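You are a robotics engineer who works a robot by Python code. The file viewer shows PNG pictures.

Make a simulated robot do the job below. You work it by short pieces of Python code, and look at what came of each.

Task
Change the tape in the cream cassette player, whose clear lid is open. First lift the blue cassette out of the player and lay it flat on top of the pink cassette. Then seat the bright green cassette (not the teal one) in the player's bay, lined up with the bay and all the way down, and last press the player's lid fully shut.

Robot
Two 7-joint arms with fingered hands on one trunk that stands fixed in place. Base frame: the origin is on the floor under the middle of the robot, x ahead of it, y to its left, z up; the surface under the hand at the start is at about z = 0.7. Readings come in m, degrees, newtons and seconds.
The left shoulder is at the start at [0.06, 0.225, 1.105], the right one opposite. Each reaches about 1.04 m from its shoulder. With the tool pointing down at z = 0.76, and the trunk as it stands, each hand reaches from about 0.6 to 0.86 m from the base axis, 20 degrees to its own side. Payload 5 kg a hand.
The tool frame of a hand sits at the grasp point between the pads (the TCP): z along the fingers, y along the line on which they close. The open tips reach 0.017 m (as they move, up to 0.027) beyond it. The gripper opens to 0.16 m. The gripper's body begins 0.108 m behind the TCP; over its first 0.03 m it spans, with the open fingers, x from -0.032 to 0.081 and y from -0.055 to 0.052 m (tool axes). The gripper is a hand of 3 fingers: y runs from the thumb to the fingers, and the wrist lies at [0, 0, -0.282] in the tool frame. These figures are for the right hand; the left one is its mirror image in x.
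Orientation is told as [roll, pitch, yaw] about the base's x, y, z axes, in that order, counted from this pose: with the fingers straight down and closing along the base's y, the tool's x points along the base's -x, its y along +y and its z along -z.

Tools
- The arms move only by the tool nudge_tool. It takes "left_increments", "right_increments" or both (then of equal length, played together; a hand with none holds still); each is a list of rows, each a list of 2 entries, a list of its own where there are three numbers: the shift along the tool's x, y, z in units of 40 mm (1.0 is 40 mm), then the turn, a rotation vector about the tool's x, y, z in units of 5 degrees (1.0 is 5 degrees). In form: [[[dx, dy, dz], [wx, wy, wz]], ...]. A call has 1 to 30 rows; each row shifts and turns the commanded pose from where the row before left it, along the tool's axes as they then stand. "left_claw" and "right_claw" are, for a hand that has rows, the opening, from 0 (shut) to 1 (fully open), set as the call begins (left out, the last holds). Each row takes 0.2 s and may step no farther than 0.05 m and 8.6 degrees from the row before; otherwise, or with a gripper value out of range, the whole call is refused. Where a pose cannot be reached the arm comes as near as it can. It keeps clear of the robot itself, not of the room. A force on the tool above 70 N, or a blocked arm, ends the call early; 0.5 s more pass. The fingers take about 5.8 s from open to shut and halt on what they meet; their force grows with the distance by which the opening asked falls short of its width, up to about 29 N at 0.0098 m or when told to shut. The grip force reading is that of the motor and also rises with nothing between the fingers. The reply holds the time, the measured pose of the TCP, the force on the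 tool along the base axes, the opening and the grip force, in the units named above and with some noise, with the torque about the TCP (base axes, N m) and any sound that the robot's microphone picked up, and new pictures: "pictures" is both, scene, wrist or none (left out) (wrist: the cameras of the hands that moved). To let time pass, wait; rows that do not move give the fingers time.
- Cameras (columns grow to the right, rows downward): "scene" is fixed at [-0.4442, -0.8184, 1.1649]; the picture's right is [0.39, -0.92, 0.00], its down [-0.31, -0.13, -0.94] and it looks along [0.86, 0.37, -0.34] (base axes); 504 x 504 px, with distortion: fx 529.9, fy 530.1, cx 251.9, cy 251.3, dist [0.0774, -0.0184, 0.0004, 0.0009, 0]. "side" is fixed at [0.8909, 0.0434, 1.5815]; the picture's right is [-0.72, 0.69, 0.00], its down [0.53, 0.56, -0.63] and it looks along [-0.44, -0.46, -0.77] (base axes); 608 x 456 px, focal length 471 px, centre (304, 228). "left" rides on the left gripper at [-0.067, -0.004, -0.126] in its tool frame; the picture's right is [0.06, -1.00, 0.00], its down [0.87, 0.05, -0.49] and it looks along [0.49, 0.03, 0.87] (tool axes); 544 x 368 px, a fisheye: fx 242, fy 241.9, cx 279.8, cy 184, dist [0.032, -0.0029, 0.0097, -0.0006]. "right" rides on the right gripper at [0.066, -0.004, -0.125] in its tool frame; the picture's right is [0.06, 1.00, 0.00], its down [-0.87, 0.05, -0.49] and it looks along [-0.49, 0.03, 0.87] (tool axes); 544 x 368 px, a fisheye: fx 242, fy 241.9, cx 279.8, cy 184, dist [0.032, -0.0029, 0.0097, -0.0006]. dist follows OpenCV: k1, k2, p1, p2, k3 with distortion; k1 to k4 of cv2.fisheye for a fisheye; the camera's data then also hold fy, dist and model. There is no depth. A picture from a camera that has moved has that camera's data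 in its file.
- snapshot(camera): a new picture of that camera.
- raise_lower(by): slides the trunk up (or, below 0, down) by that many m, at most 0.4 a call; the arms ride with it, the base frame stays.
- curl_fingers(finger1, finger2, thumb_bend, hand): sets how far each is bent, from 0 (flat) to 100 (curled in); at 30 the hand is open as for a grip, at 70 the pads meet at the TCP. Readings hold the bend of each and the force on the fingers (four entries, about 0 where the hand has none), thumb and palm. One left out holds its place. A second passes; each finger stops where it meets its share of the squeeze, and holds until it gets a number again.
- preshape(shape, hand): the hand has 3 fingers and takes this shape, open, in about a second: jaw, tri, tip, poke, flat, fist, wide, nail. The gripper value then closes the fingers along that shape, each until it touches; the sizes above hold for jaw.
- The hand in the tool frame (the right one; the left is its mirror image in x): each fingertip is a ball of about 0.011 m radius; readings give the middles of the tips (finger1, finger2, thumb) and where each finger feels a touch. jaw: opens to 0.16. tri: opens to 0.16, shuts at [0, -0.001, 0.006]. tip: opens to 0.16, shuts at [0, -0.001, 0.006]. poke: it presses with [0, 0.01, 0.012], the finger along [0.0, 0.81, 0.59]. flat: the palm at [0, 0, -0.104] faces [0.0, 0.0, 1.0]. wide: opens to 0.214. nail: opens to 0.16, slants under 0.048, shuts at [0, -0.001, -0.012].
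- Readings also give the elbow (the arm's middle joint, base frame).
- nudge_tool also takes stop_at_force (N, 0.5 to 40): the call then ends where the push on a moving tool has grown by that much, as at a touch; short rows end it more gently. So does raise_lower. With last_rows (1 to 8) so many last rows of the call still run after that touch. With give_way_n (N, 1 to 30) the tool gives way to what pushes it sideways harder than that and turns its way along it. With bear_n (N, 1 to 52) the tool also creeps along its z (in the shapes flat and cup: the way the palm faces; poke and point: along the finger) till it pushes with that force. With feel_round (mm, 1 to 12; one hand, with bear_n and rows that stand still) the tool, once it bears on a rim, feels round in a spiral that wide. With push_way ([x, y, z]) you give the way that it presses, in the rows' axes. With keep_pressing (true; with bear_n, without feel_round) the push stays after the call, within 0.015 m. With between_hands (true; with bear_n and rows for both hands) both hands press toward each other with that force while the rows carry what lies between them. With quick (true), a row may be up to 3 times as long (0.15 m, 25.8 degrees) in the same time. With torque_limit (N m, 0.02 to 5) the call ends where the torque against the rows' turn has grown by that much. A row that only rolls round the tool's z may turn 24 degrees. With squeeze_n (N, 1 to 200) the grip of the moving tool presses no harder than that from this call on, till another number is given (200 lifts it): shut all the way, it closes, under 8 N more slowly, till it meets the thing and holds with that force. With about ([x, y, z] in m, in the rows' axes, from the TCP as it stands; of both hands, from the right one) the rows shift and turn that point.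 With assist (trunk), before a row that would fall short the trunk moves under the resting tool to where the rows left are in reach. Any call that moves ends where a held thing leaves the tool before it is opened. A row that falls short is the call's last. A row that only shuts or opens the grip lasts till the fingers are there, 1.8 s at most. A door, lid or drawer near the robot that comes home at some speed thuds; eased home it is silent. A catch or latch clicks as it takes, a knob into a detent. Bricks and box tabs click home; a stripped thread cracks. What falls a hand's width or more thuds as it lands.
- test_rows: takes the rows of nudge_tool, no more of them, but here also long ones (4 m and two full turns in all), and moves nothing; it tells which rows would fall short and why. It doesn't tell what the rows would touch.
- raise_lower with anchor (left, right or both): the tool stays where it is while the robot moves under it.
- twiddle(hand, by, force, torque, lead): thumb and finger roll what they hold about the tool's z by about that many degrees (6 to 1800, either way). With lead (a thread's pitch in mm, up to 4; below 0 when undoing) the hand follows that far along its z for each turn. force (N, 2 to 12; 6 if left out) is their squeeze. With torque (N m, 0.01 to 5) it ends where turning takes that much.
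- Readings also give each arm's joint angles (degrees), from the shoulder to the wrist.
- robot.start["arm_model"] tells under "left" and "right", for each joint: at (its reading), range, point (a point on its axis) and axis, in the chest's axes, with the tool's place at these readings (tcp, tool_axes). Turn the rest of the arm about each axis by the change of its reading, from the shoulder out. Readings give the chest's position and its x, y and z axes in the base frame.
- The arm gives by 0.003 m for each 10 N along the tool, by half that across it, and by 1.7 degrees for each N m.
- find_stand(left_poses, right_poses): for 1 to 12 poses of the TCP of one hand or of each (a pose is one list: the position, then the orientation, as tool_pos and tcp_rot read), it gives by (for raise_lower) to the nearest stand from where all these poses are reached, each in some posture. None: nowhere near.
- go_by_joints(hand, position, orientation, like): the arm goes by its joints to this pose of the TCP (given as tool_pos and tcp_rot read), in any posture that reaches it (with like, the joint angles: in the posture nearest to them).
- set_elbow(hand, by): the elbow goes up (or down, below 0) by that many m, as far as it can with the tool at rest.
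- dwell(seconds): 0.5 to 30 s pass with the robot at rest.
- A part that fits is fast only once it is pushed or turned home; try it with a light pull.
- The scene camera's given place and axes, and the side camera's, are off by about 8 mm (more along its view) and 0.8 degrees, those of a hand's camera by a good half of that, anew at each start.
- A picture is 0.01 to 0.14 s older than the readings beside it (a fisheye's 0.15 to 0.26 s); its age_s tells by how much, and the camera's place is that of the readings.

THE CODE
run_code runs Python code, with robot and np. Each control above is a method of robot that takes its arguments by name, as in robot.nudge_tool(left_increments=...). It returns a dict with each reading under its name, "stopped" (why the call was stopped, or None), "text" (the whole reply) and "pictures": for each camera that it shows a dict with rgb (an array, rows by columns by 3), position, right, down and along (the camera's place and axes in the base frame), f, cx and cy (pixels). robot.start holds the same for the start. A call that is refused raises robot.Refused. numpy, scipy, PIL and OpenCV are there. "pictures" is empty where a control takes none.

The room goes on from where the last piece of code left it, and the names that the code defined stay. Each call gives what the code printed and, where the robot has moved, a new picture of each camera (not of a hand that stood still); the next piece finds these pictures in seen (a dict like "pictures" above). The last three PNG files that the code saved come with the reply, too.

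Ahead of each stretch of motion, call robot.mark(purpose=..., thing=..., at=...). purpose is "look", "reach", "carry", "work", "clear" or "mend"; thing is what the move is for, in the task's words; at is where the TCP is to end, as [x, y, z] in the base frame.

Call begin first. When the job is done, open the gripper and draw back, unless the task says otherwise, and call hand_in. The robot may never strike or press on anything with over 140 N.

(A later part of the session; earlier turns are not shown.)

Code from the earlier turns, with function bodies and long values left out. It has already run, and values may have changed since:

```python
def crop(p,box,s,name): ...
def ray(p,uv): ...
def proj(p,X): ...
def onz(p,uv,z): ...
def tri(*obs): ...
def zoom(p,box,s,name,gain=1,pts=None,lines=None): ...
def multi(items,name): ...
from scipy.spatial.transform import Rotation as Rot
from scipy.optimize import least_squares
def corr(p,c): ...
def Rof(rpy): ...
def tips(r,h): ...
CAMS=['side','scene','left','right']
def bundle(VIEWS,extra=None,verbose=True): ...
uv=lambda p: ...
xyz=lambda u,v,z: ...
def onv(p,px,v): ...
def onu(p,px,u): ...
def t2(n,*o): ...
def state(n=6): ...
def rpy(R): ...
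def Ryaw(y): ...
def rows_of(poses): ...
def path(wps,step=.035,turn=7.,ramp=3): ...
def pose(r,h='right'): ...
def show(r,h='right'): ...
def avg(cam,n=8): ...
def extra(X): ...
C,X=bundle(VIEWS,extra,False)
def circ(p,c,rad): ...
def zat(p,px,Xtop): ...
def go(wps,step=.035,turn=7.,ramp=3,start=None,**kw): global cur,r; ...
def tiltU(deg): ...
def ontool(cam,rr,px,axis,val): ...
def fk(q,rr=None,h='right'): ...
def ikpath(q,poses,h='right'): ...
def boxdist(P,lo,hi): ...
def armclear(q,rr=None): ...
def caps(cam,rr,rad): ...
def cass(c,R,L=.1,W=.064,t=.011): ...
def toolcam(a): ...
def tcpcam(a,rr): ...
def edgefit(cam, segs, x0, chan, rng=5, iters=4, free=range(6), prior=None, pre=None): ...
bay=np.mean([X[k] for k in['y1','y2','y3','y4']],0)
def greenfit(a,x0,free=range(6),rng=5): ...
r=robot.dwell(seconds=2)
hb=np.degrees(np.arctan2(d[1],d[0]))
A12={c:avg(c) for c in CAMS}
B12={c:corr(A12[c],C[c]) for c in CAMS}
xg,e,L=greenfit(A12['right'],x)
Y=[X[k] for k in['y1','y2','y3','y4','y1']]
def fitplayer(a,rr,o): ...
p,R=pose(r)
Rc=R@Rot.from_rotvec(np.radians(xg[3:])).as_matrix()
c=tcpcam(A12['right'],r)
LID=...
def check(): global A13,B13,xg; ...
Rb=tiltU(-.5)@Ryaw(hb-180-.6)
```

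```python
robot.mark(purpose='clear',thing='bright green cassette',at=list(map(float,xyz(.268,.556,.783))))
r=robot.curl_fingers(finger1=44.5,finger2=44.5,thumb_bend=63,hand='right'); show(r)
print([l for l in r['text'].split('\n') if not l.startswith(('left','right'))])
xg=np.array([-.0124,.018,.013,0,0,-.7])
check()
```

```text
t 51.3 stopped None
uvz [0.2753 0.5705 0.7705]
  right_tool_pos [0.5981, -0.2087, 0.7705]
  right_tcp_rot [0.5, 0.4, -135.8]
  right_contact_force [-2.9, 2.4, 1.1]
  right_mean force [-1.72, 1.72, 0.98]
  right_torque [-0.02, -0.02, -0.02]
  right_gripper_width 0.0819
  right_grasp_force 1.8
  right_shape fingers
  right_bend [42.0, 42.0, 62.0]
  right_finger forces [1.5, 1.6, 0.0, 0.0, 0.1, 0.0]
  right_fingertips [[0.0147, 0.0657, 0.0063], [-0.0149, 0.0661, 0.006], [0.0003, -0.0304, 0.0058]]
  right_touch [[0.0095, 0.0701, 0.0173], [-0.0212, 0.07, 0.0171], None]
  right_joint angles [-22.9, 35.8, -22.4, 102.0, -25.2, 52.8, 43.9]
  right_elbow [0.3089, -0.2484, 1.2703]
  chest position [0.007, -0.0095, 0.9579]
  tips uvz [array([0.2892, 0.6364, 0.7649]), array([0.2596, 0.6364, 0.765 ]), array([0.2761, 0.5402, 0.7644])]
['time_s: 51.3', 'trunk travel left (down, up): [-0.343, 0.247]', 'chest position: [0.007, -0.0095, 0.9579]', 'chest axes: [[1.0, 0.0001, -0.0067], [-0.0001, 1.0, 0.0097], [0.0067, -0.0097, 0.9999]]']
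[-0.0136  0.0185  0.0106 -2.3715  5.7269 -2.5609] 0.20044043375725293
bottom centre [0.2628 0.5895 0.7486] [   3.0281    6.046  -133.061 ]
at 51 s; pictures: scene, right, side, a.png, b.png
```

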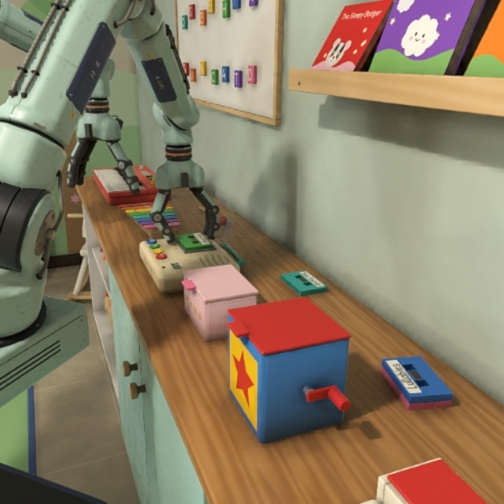

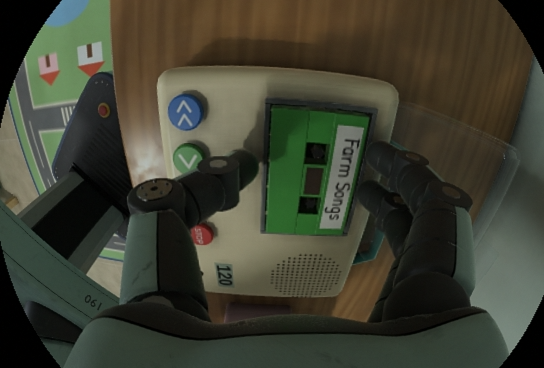

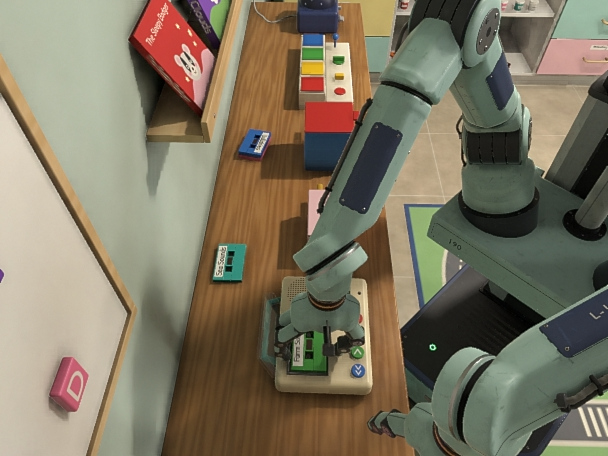

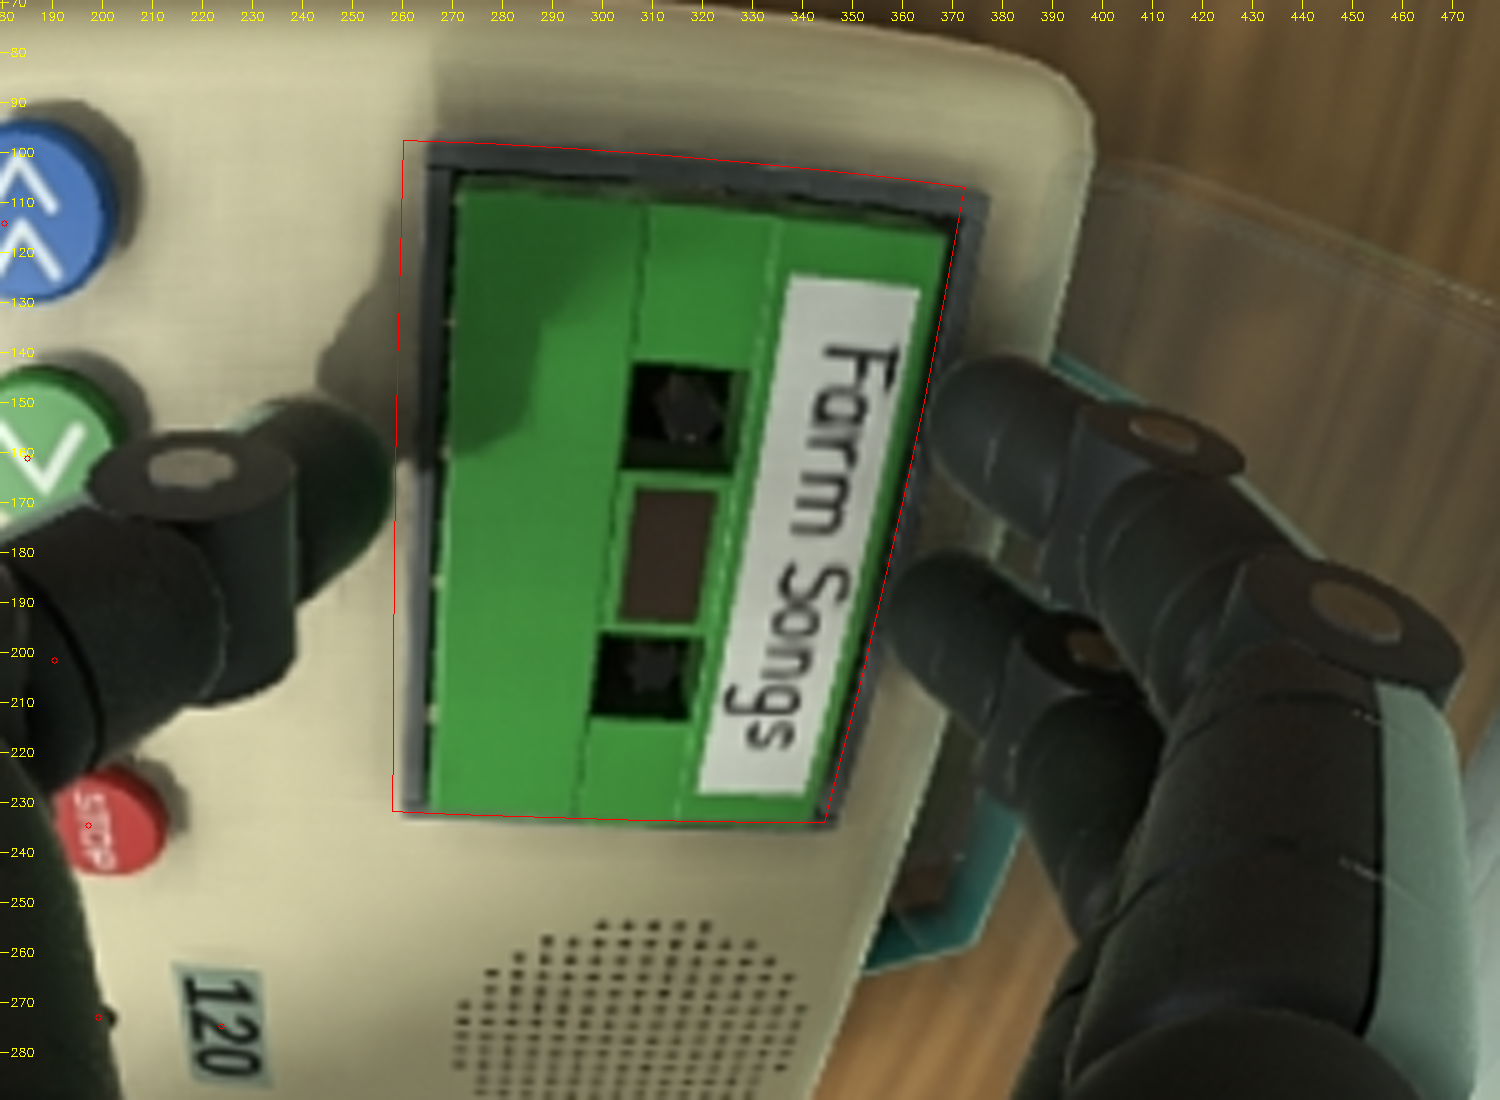

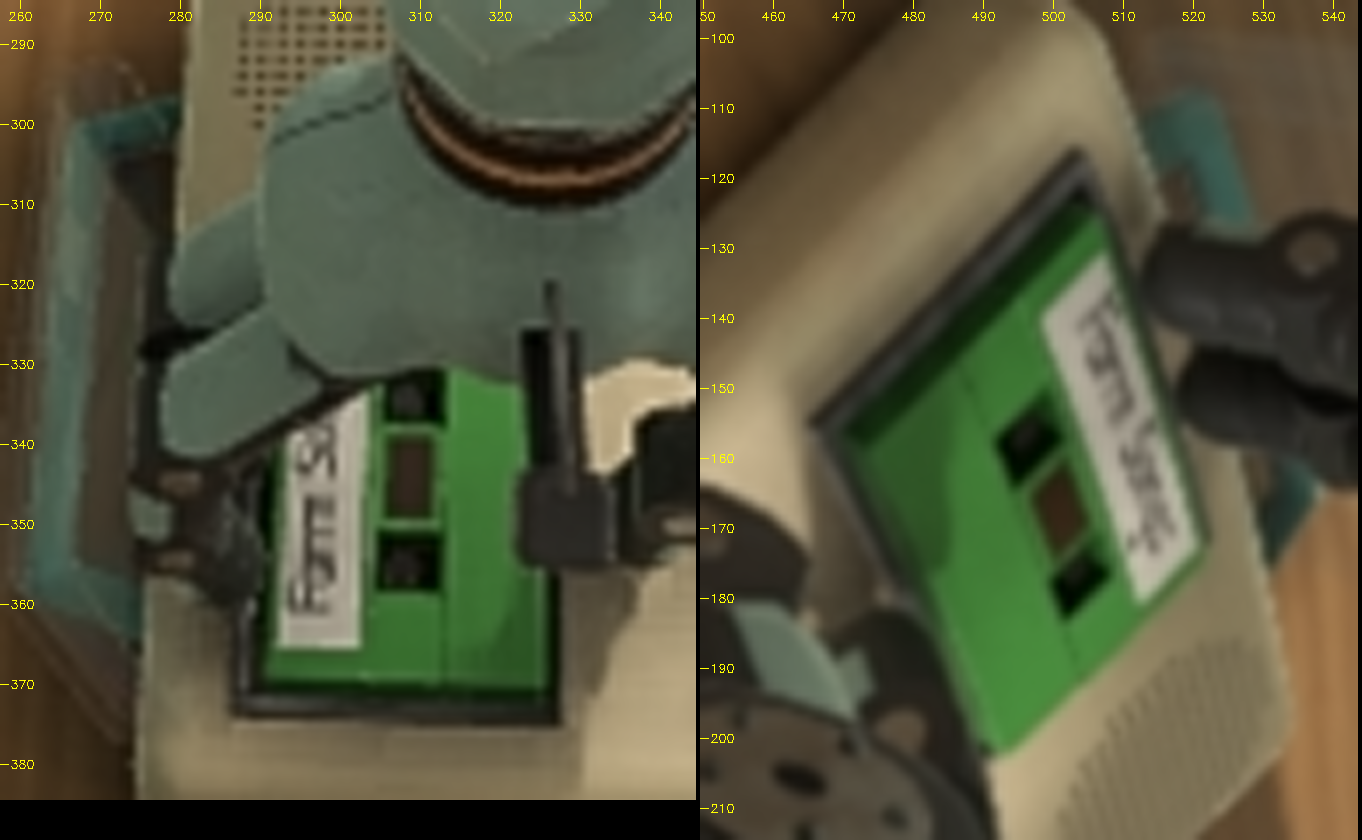

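```python
Bs=B13['side']
n2,n3=onz(Bs,(286.2,373.6),.7475),onz(Bs,(327.9,374.6),.7475);print(uv(n2),uv(n3))
print(fitplayer(A13['right'],r,dict(y2=(377.6,107.8),y3=(264.3,96.8),y1=(347,235.2),y4=(259.6,233.3),kb=(184,113.6),cnt=(224.6,275))))
for n,o in dict(l1=[(337.6,124.3),(302.6,365.6),(498.2,139.7)],l2=[(363.8,127.3),(291.9,365.3),(507,130.3)]).items():
    t2(n,(tcpcam(A13['right'],r),o[0]),(Bs,o[1]),(B13['left'],o[2]))
t2('win',(tcpcam(A13['right'],r),(313.1,180.6)),(Bs,(308.5,343.9)),(B13['left'],(501,168.3)))
Rt=tiltU(9)@Ryaw(hb-180-1)
FT=np.array([0,.066,.006])
def atf(u,v,z,R): return (xyz(u,v,z)-R@FT,R)
p,R=pose(r);print(uv(p+R@FT))
w=[atf(.274,.629,.7705,R),atf(.268,.612,.779,tiltU(3)@Ryaw(hb-181)),atf(.2625,.604,.775,Rt)]
robot.mark(purpose='work',thing='bright green cassette',at=list(map(float,atf(.2625,.604,.767,Rt)[0])))
go(w,step=.008,turn=3,ramp=2)
show(r)
```

```text
[0.3175 0.633  0.7475] [0.3176 0.5568 0.7475]
(array([ 0.0003,  0.0025,  0.0015, -0.5116]), array([-0.5,  0.3,  0.5,  0.4, -0.2, -0. ,  0.7, -0.7, -0.6, -0.5,  0.1,
        0.4,  0.7]))
l1 [0.3065 0.6033 0.759 ] [0.0012, 0.0001, 0.0012]
l2 [0.3054 0.6223 0.7574] [0.0015, 0.0006, 0.001]
win [0.2641 0.5921 0.7596] [0.0013, 0.0011, 0.0005]
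[0.2745 0.6365 0.7651]
rows 7 err uvz [ 0.0084  0.0163 -0.0118]
t 52.2 stopped stopped in row 3 (right hand): the held thing left the tool; the commanded pose is now the measured one
uvz [0.272  0.5561 0.7794]
  right_tool_pos [0.5855, -0.2009, 0.7794]
  right_tcp_rot [0.0, 0.0, -135.3]
  right_contact_force [0.6, -0.5, -0.7]
  right_torque [0.01, 0.03, -0.02]
  right_gripper_width 0.0759
  right_grasp_force 0.0
  right_shape fingers
  right_bend [44.0, 44.0, 63.0]
  right_finger forces [0.0, 0.0, 0.1, 0.0, 0.0, 0.0]
  right_fingertips [[0.0147, 0.0625, 0.0071], [-0.0153, 0.0618, 0.0067], [-0.0006, -0.0268, 0.0061]]
  right_joint angles [-24.0, 34.5, -22.3, 103.0, -25.6, 54.6, 43.9]
  right_elbow [0.2996, -0.2477, 1.279]
  right joints allow a turn about the tool's z of [250.0, -240.0]
  chest position [0.0071, -0.0098, 0.9579]
  tips uvz [array([0.2863, 0.6186, 0.7723]), array([0.2563, 0.6178, 0.7727]), array([0.2715, 0.5293, 0.7733])]
at 52 s; pictures: scene, right, side
```

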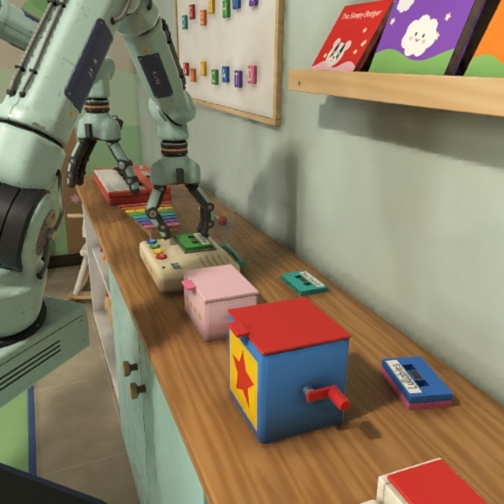

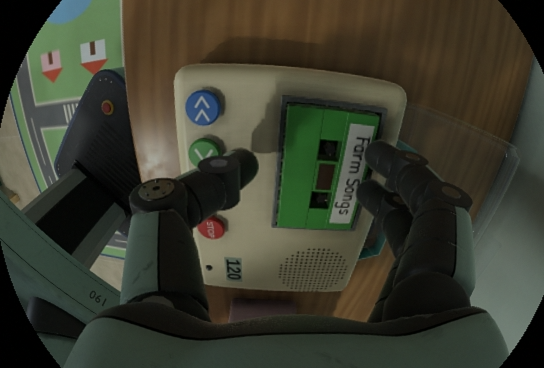

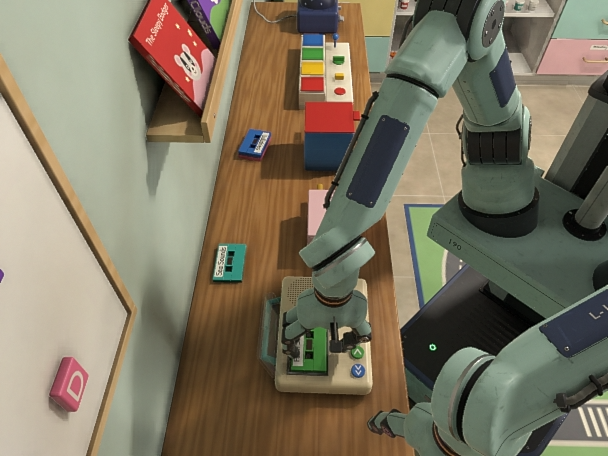

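```python
FT=np.array([0,.0622,.0067])
go([atf(.2625,.605,.7745,Rt)],step=.008,turn=3.5,ramp=1)
go([atf(.2625,.605,.763,Rt)],step=.002,ramp=1,stop_at_force=5)
show(r)
def extra_text(): print([l for l in r['text'].split('\n') if not l.startswith(('left','right','chest','trunk'))])
def touches():
    p,R=pose(r);print('touch uvz',[None if t is None else uv(p+R@np.array(t)) for t in r.get('right_touch',[])])
extra_text();touches()
A14={c:avg(c,8) for c in CAMS};B14={c:corr(A14[c],C[c]) for c in CAMS}
multi([(B14['side'],(255,280,345,390),8,dict(gain=1.3)),(B14['left'],(450,95,544,215),7)],'a.png')
zoom(B14['scene'],(145,185,245,270),12,'b.png',gain=1.3)
zoom(B14['right'],(170,60,544,300),4,'c.png',gain=1.8)
```

```text
rows 3 err uvz [ 0.0012  0.0008 -0.0008]
rows 6 err uvz [0.0002 0.0001 0.0065]
t 55.1 stopped stopped in row 6 (right hand): the force on the tool changed by as much as was asked; the commanded pose now lies on the row's line, as far along as the tool got
uvz [0.2638 0.5448 0.7858]
  right_tool_pos [0.5717, -0.1987, 0.7858]
  right_tcp_rot [-8.9, 0.1, -136.1]
  right_contact_force [-1.0, -0.1, 1.1]
  right_torque [-0.06, -0.08, -0.05]
  right_gripper_width 0.0756
  right_grasp_force 0.8
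  right_shape fingers
  right_bend [44.0, 44.0, 63.0]
  right_finger forces [1.6, 0.0, 0.0, 0.0, 0.0, 0.0]
  right_fingertips [[0.015, 0.063, 0.0062], [-0.0155, 0.0623, 0.0063], [-0.0002, -0.0264, 0.0052]]
  right_touch [[0.0138, 0.0676, 0.018], None, None]
  right_joint angles [-18.0, 34.2, -18.5, 99.9, -21.5, 62.9, 34.8]
  right_elbow [0.3087, -0.2694, 1.2714]
  right joints allow a turn about the tool's z of [250.0, -230.0]
  chest position [0.0071, -0.0096, 0.9579]
  tips uvz [array([0.2776, 0.6063, 0.77  ]), array([0.2471, 0.605 , 0.7699]), array([0.2641, 0.5179, 0.7847])]
['time_s: 55.1', "stopped in row 6 (right hand): the force on the tool changed by as much as was asked; the commanded pose now lies on the row's line, as far along as the tool got"]
touch uvz [array([0.2764, 0.609 , 0.7576]), None, None]
at 55 s; pictures: scene, right, side, a.png, b.png, c.png
```

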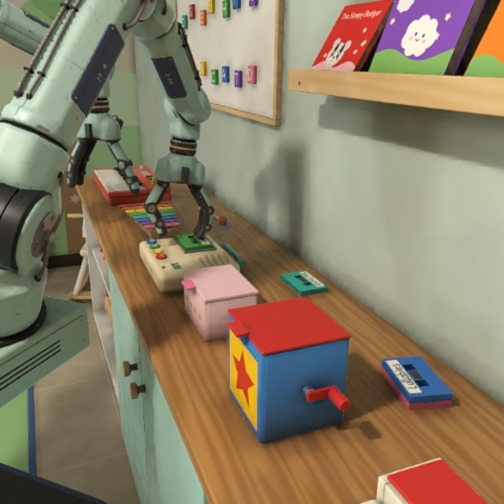

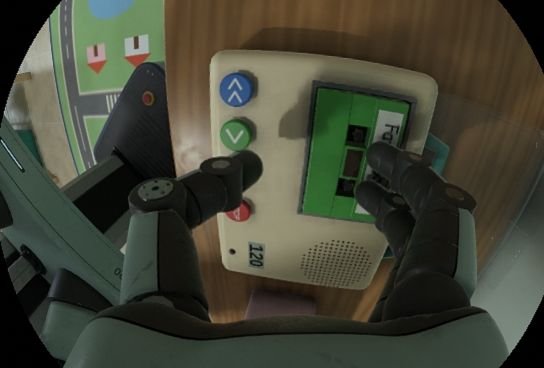

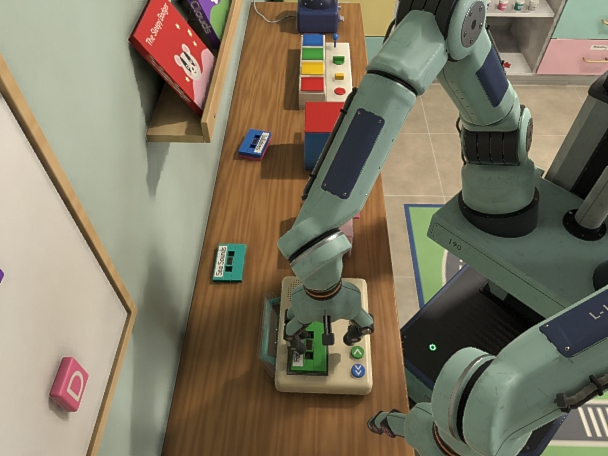

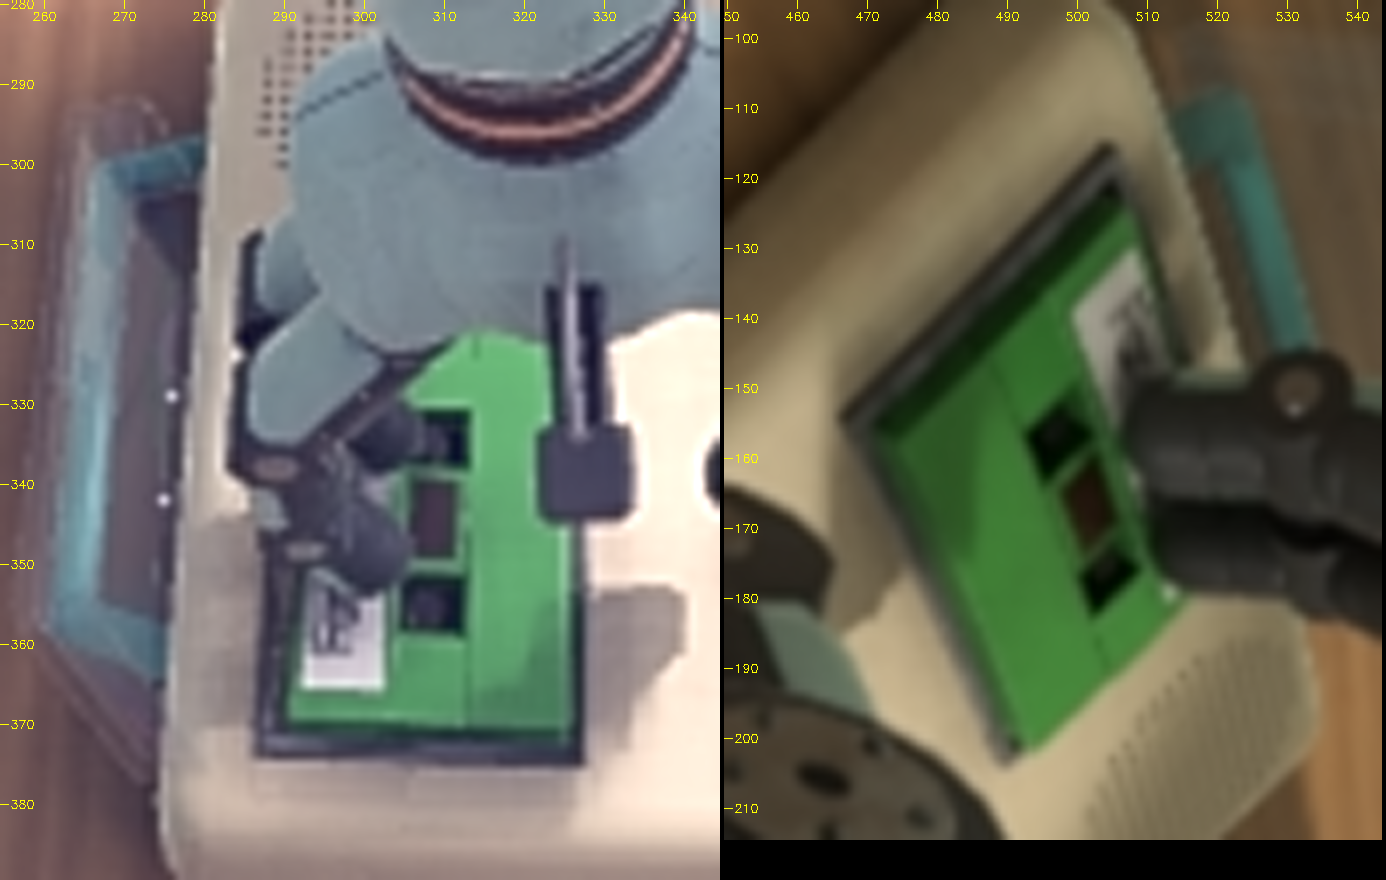

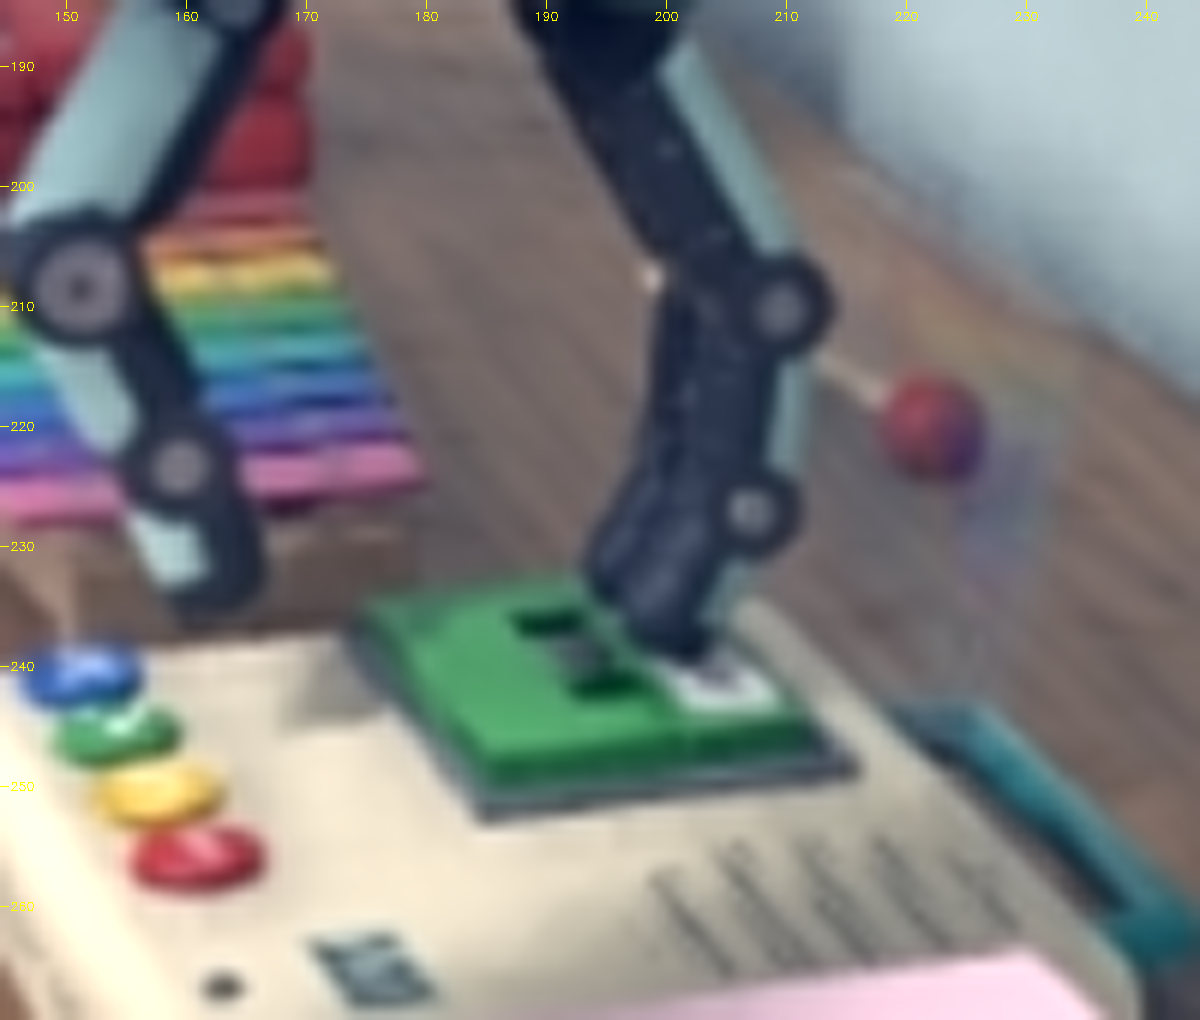

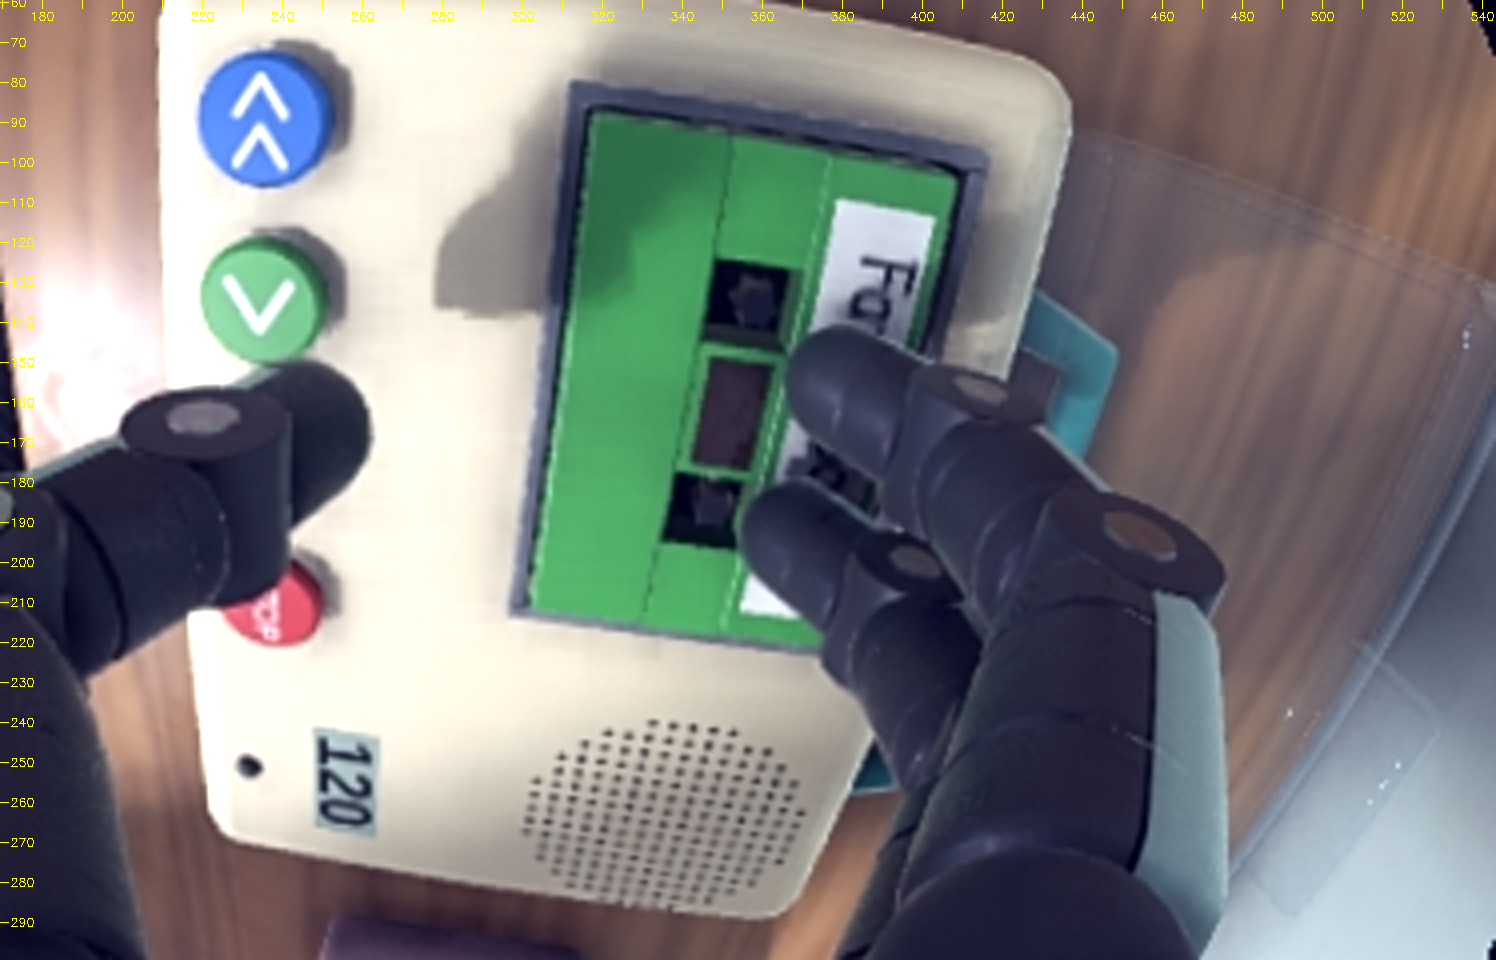

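```python
for px in[(265,291),(258.5,358)]: print(uv(onz(B14['side'],px,.834)))
c=tcpcam(A14['right'],r)
print('tab',uv(onu(c,(529.5,242),.282)),uv(onu(c,(493,289),.242)))
Rt=tiltU(9)@Ryaw(hb-180-1)
w=[atf(.2625,.606,.80,Rt),atf(.2625,.612,.855,Rt),atf(.2625,.645,.892,Rt),atf(.2625,.688,.886,Rt),atf(.2625,.699,.845,Rt),atf(.2625,.692,.806,Rt)]
robot.mark(purpose='reach',thing="player's lid",at=list(map(float,w[-1][0])))
go(w,step=.022,ramp=3)
show(r);touches()
A15={c:avg(c,8) for c in CAMS};B15={c:corr(A15[c],C[c]) for c in CAMS}
vh,zh=.6365,.748
def lidpt(th,s,n,u=.2625):
    t=np.radians(th);return xyz(u,vh-s*np.cos(t)+n*np.sin(t),zh+s*np.sin(t)+n*np.cos(t))
def lidlines(th): return [[lidpt(th,0,n,.326),lidpt(th,.091,n,.326),lidpt(th,.091,n,.198),lidpt(th,0,n,.198)] for n in(0,.017)]
c=tcpcam(A15['right'],r)
multi([(c,(250,50,440,320),4,dict(gain=2)),(c,(250,50,440,320),4,dict(gain=2,lines=lidlines(104)))],'a.png')
```

```text
[0.196  0.6755 0.834 ]
[0.3271 0.6767 0.834 ]
tab [0.282  0.6627 0.8562] [0.242  0.672  0.8495]
rows 15 err uvz [-0.0017  0.0016 -0.0019]
t 58.6 stopped None
uvz [0.2618 0.6332 0.8204]
  right_tool_pos [0.6329, -0.2626, 0.8204]
  right_tcp_rot [-9.3, -0.3, -135.9]
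  right_contact_force [-0.1, -0.1, 0.2]
  right_torque [0.02, -0.04, 0.0]
  right_gripper_width 0.0746
  right_grasp_force 0.0
  right_shape fingers
  right_bend [44.0, 44.0, 63.0]
  right_finger forces [0.0, 0.1, 0.1, 0.1, 0.1, 0.0]
  right_fingertips [[0.0145, 0.0621, 0.0061], [-0.0155, 0.0623, 0.0063], [-0.0002, -0.0264, 0.0052]]
  right_joint angles [-11.9, 38.1, -19.1, 82.4, -25.5, 78.7, 22.2]
  right_elbow [0.3302, -0.2831, 1.2481]
  right joints allow a turn about the tool's z of [250.0, -210.0]
  chest position [0.0072, -0.0097, 0.9579]
  tips uvz [array([0.2753, 0.6937, 0.8043]), array([0.2453, 0.6934, 0.8042]), array([0.2621, 0.6063, 0.8195])]
touch uvz []
at 59 s; pictures: scene, right, side, a.png
```

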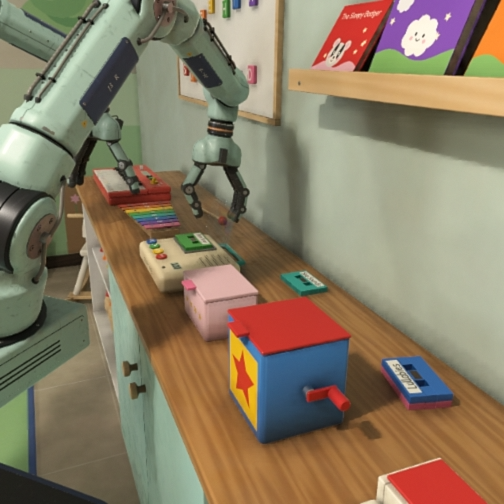

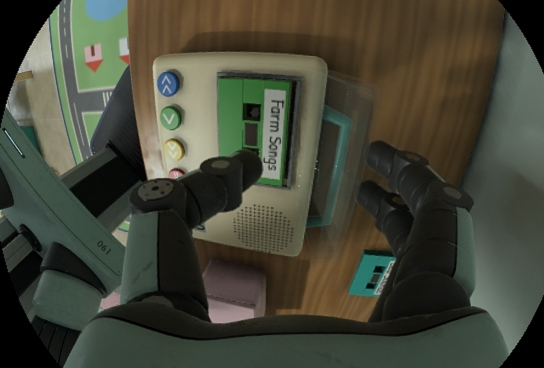

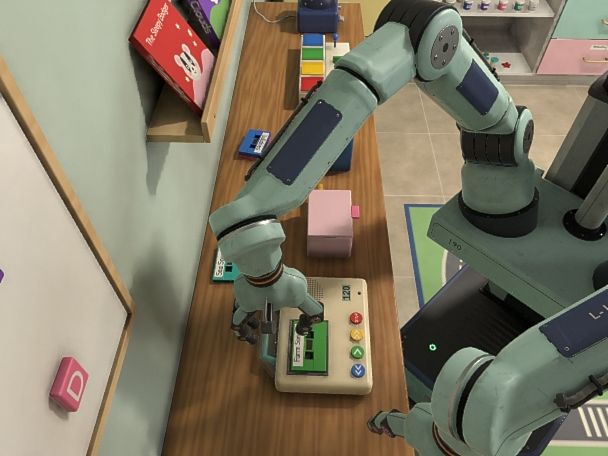

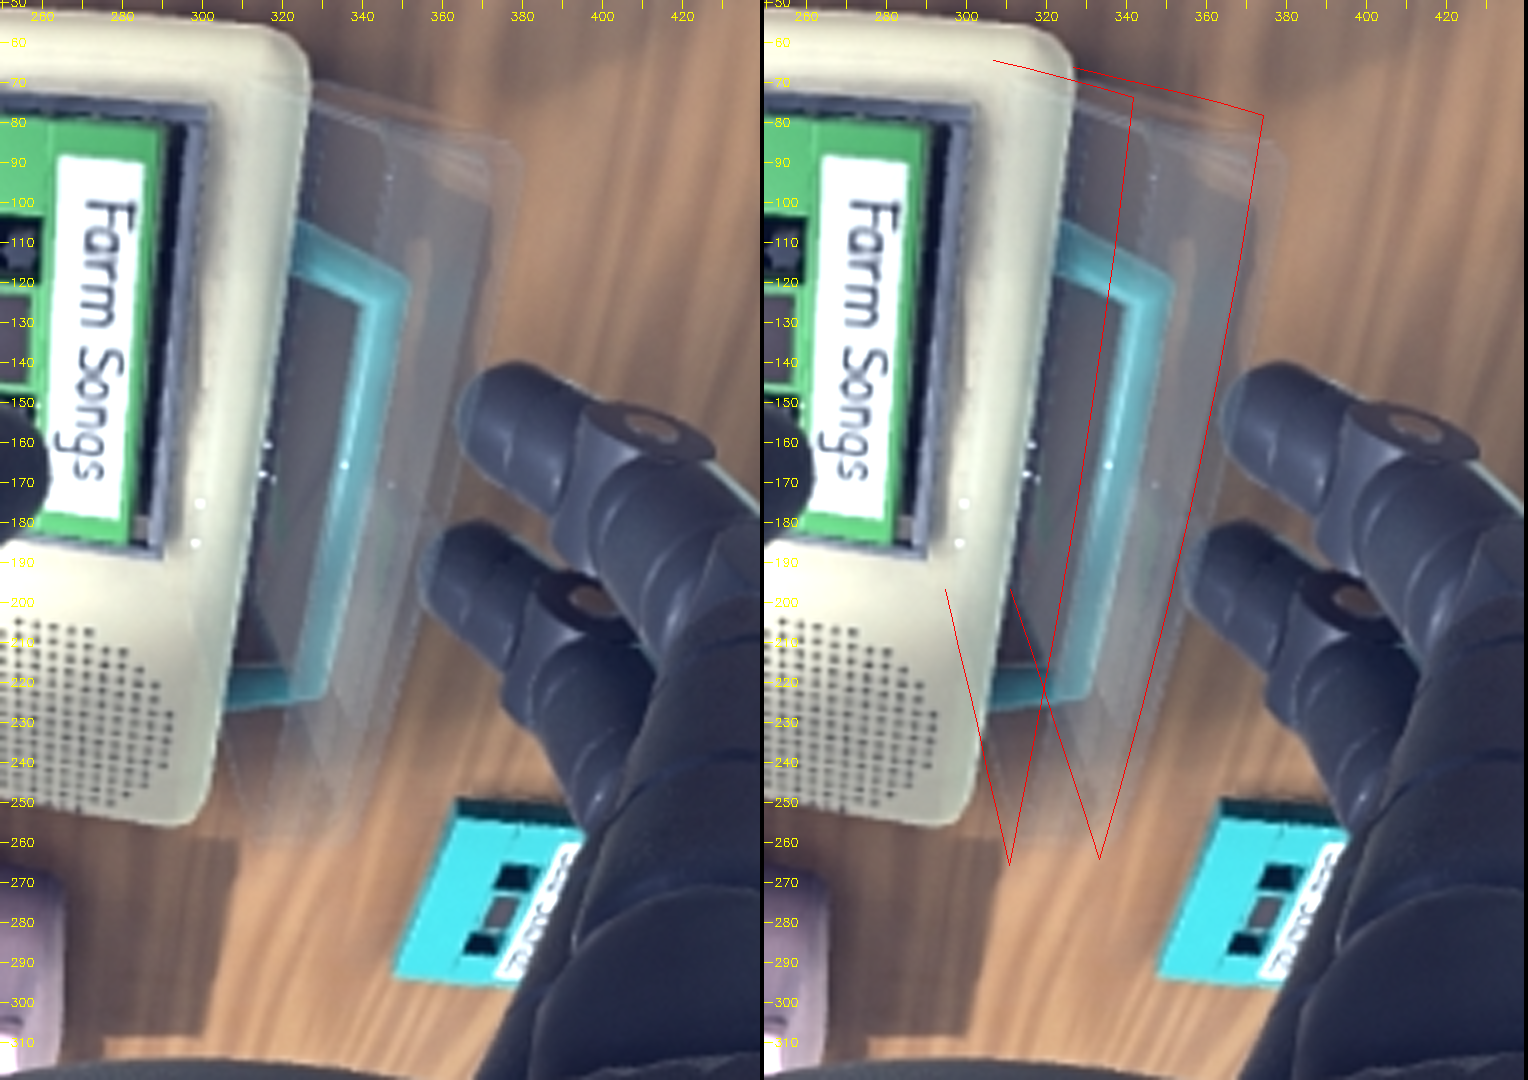

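```python
def atl(th,s=.070,n=.0285): return (lidpt(th,s,n)-Rt@FT,Rt)
w=[atl(t) for t in np.linspace(106,10,13)]
robot.mark(purpose='work',thing="player's lid",at=list(map(float,atl(0)[0])))
go(w,step=.0055,ramp=2,stop_at_force=3)
show(r);touches();extra_text()
def lidlook(th):
    global A16,B16
    A16={c:avg(c,8) for c in CAMS};B16={c:corr(A16[c],C[c]) for c in CAMS}
    c=tcpcam(A16['right'],r)
    zoom(c,(200,40,520,290),4,'a.png',gain=1.8)
    multi([(B16['left'],(435,85,544,235),6,dict(gain=1.6)),(B16['left'],(435,85,544,235),6,dict(gain=1.6,lines=lidlines(th)))],'b.png')
    multi([(B16['scene'],(145,205,235,270),9,dict(gain=1.3)),(B16['side'],(265,295,370,395),6)],'c.png')
lidlook(10)
```

```text
rows 27 err uvz [ 0.     -0.0004 -0.0002]
t 64.6 stopped None
uvz [0.2635 0.5117 0.8044]
  right_tool_pos [0.5482, -0.1755, 0.8044]
  right_tcp_rot [-9.3, -0.3, -135.9]
  right_contact_force [-0.4, -0.1, -0.1]
  right_torque [-0.01, 0.0, 0.03]
  right_gripper_width 0.075
  right_grasp_force 0.1
  right_shape fingers
  right_bend [44.0, 44.0, 63.0]
  right_finger forces [0.1, 0.0, 0.1, 0.0, 0.1, 0.1]
  right_fingertips [[0.0144, 0.0623, 0.0057], [-0.0155, 0.0623, 0.0063], [-0.0002, -0.0264, 0.0052]]
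  right_joint angles [-21.9, 31.3, -18.5, 103.4, -22.2, 63.8, 38.2]
  right_elbow [0.29, -0.2617, 1.2867]
  right joints allow a turn about the tool's z of [250.0, -230.0]
  chest position [0.0071, -0.0097, 0.9579]
  tips uvz [array([0.2769, 0.5725, 0.7886]), array([0.247 , 0.5719, 0.7882]), array([0.2638, 0.4848, 0.8035])]
touch uvz []
['time_s: 64.6']
at 65 s; pictures: scene, right, side, a.png, b.png, c.png
```

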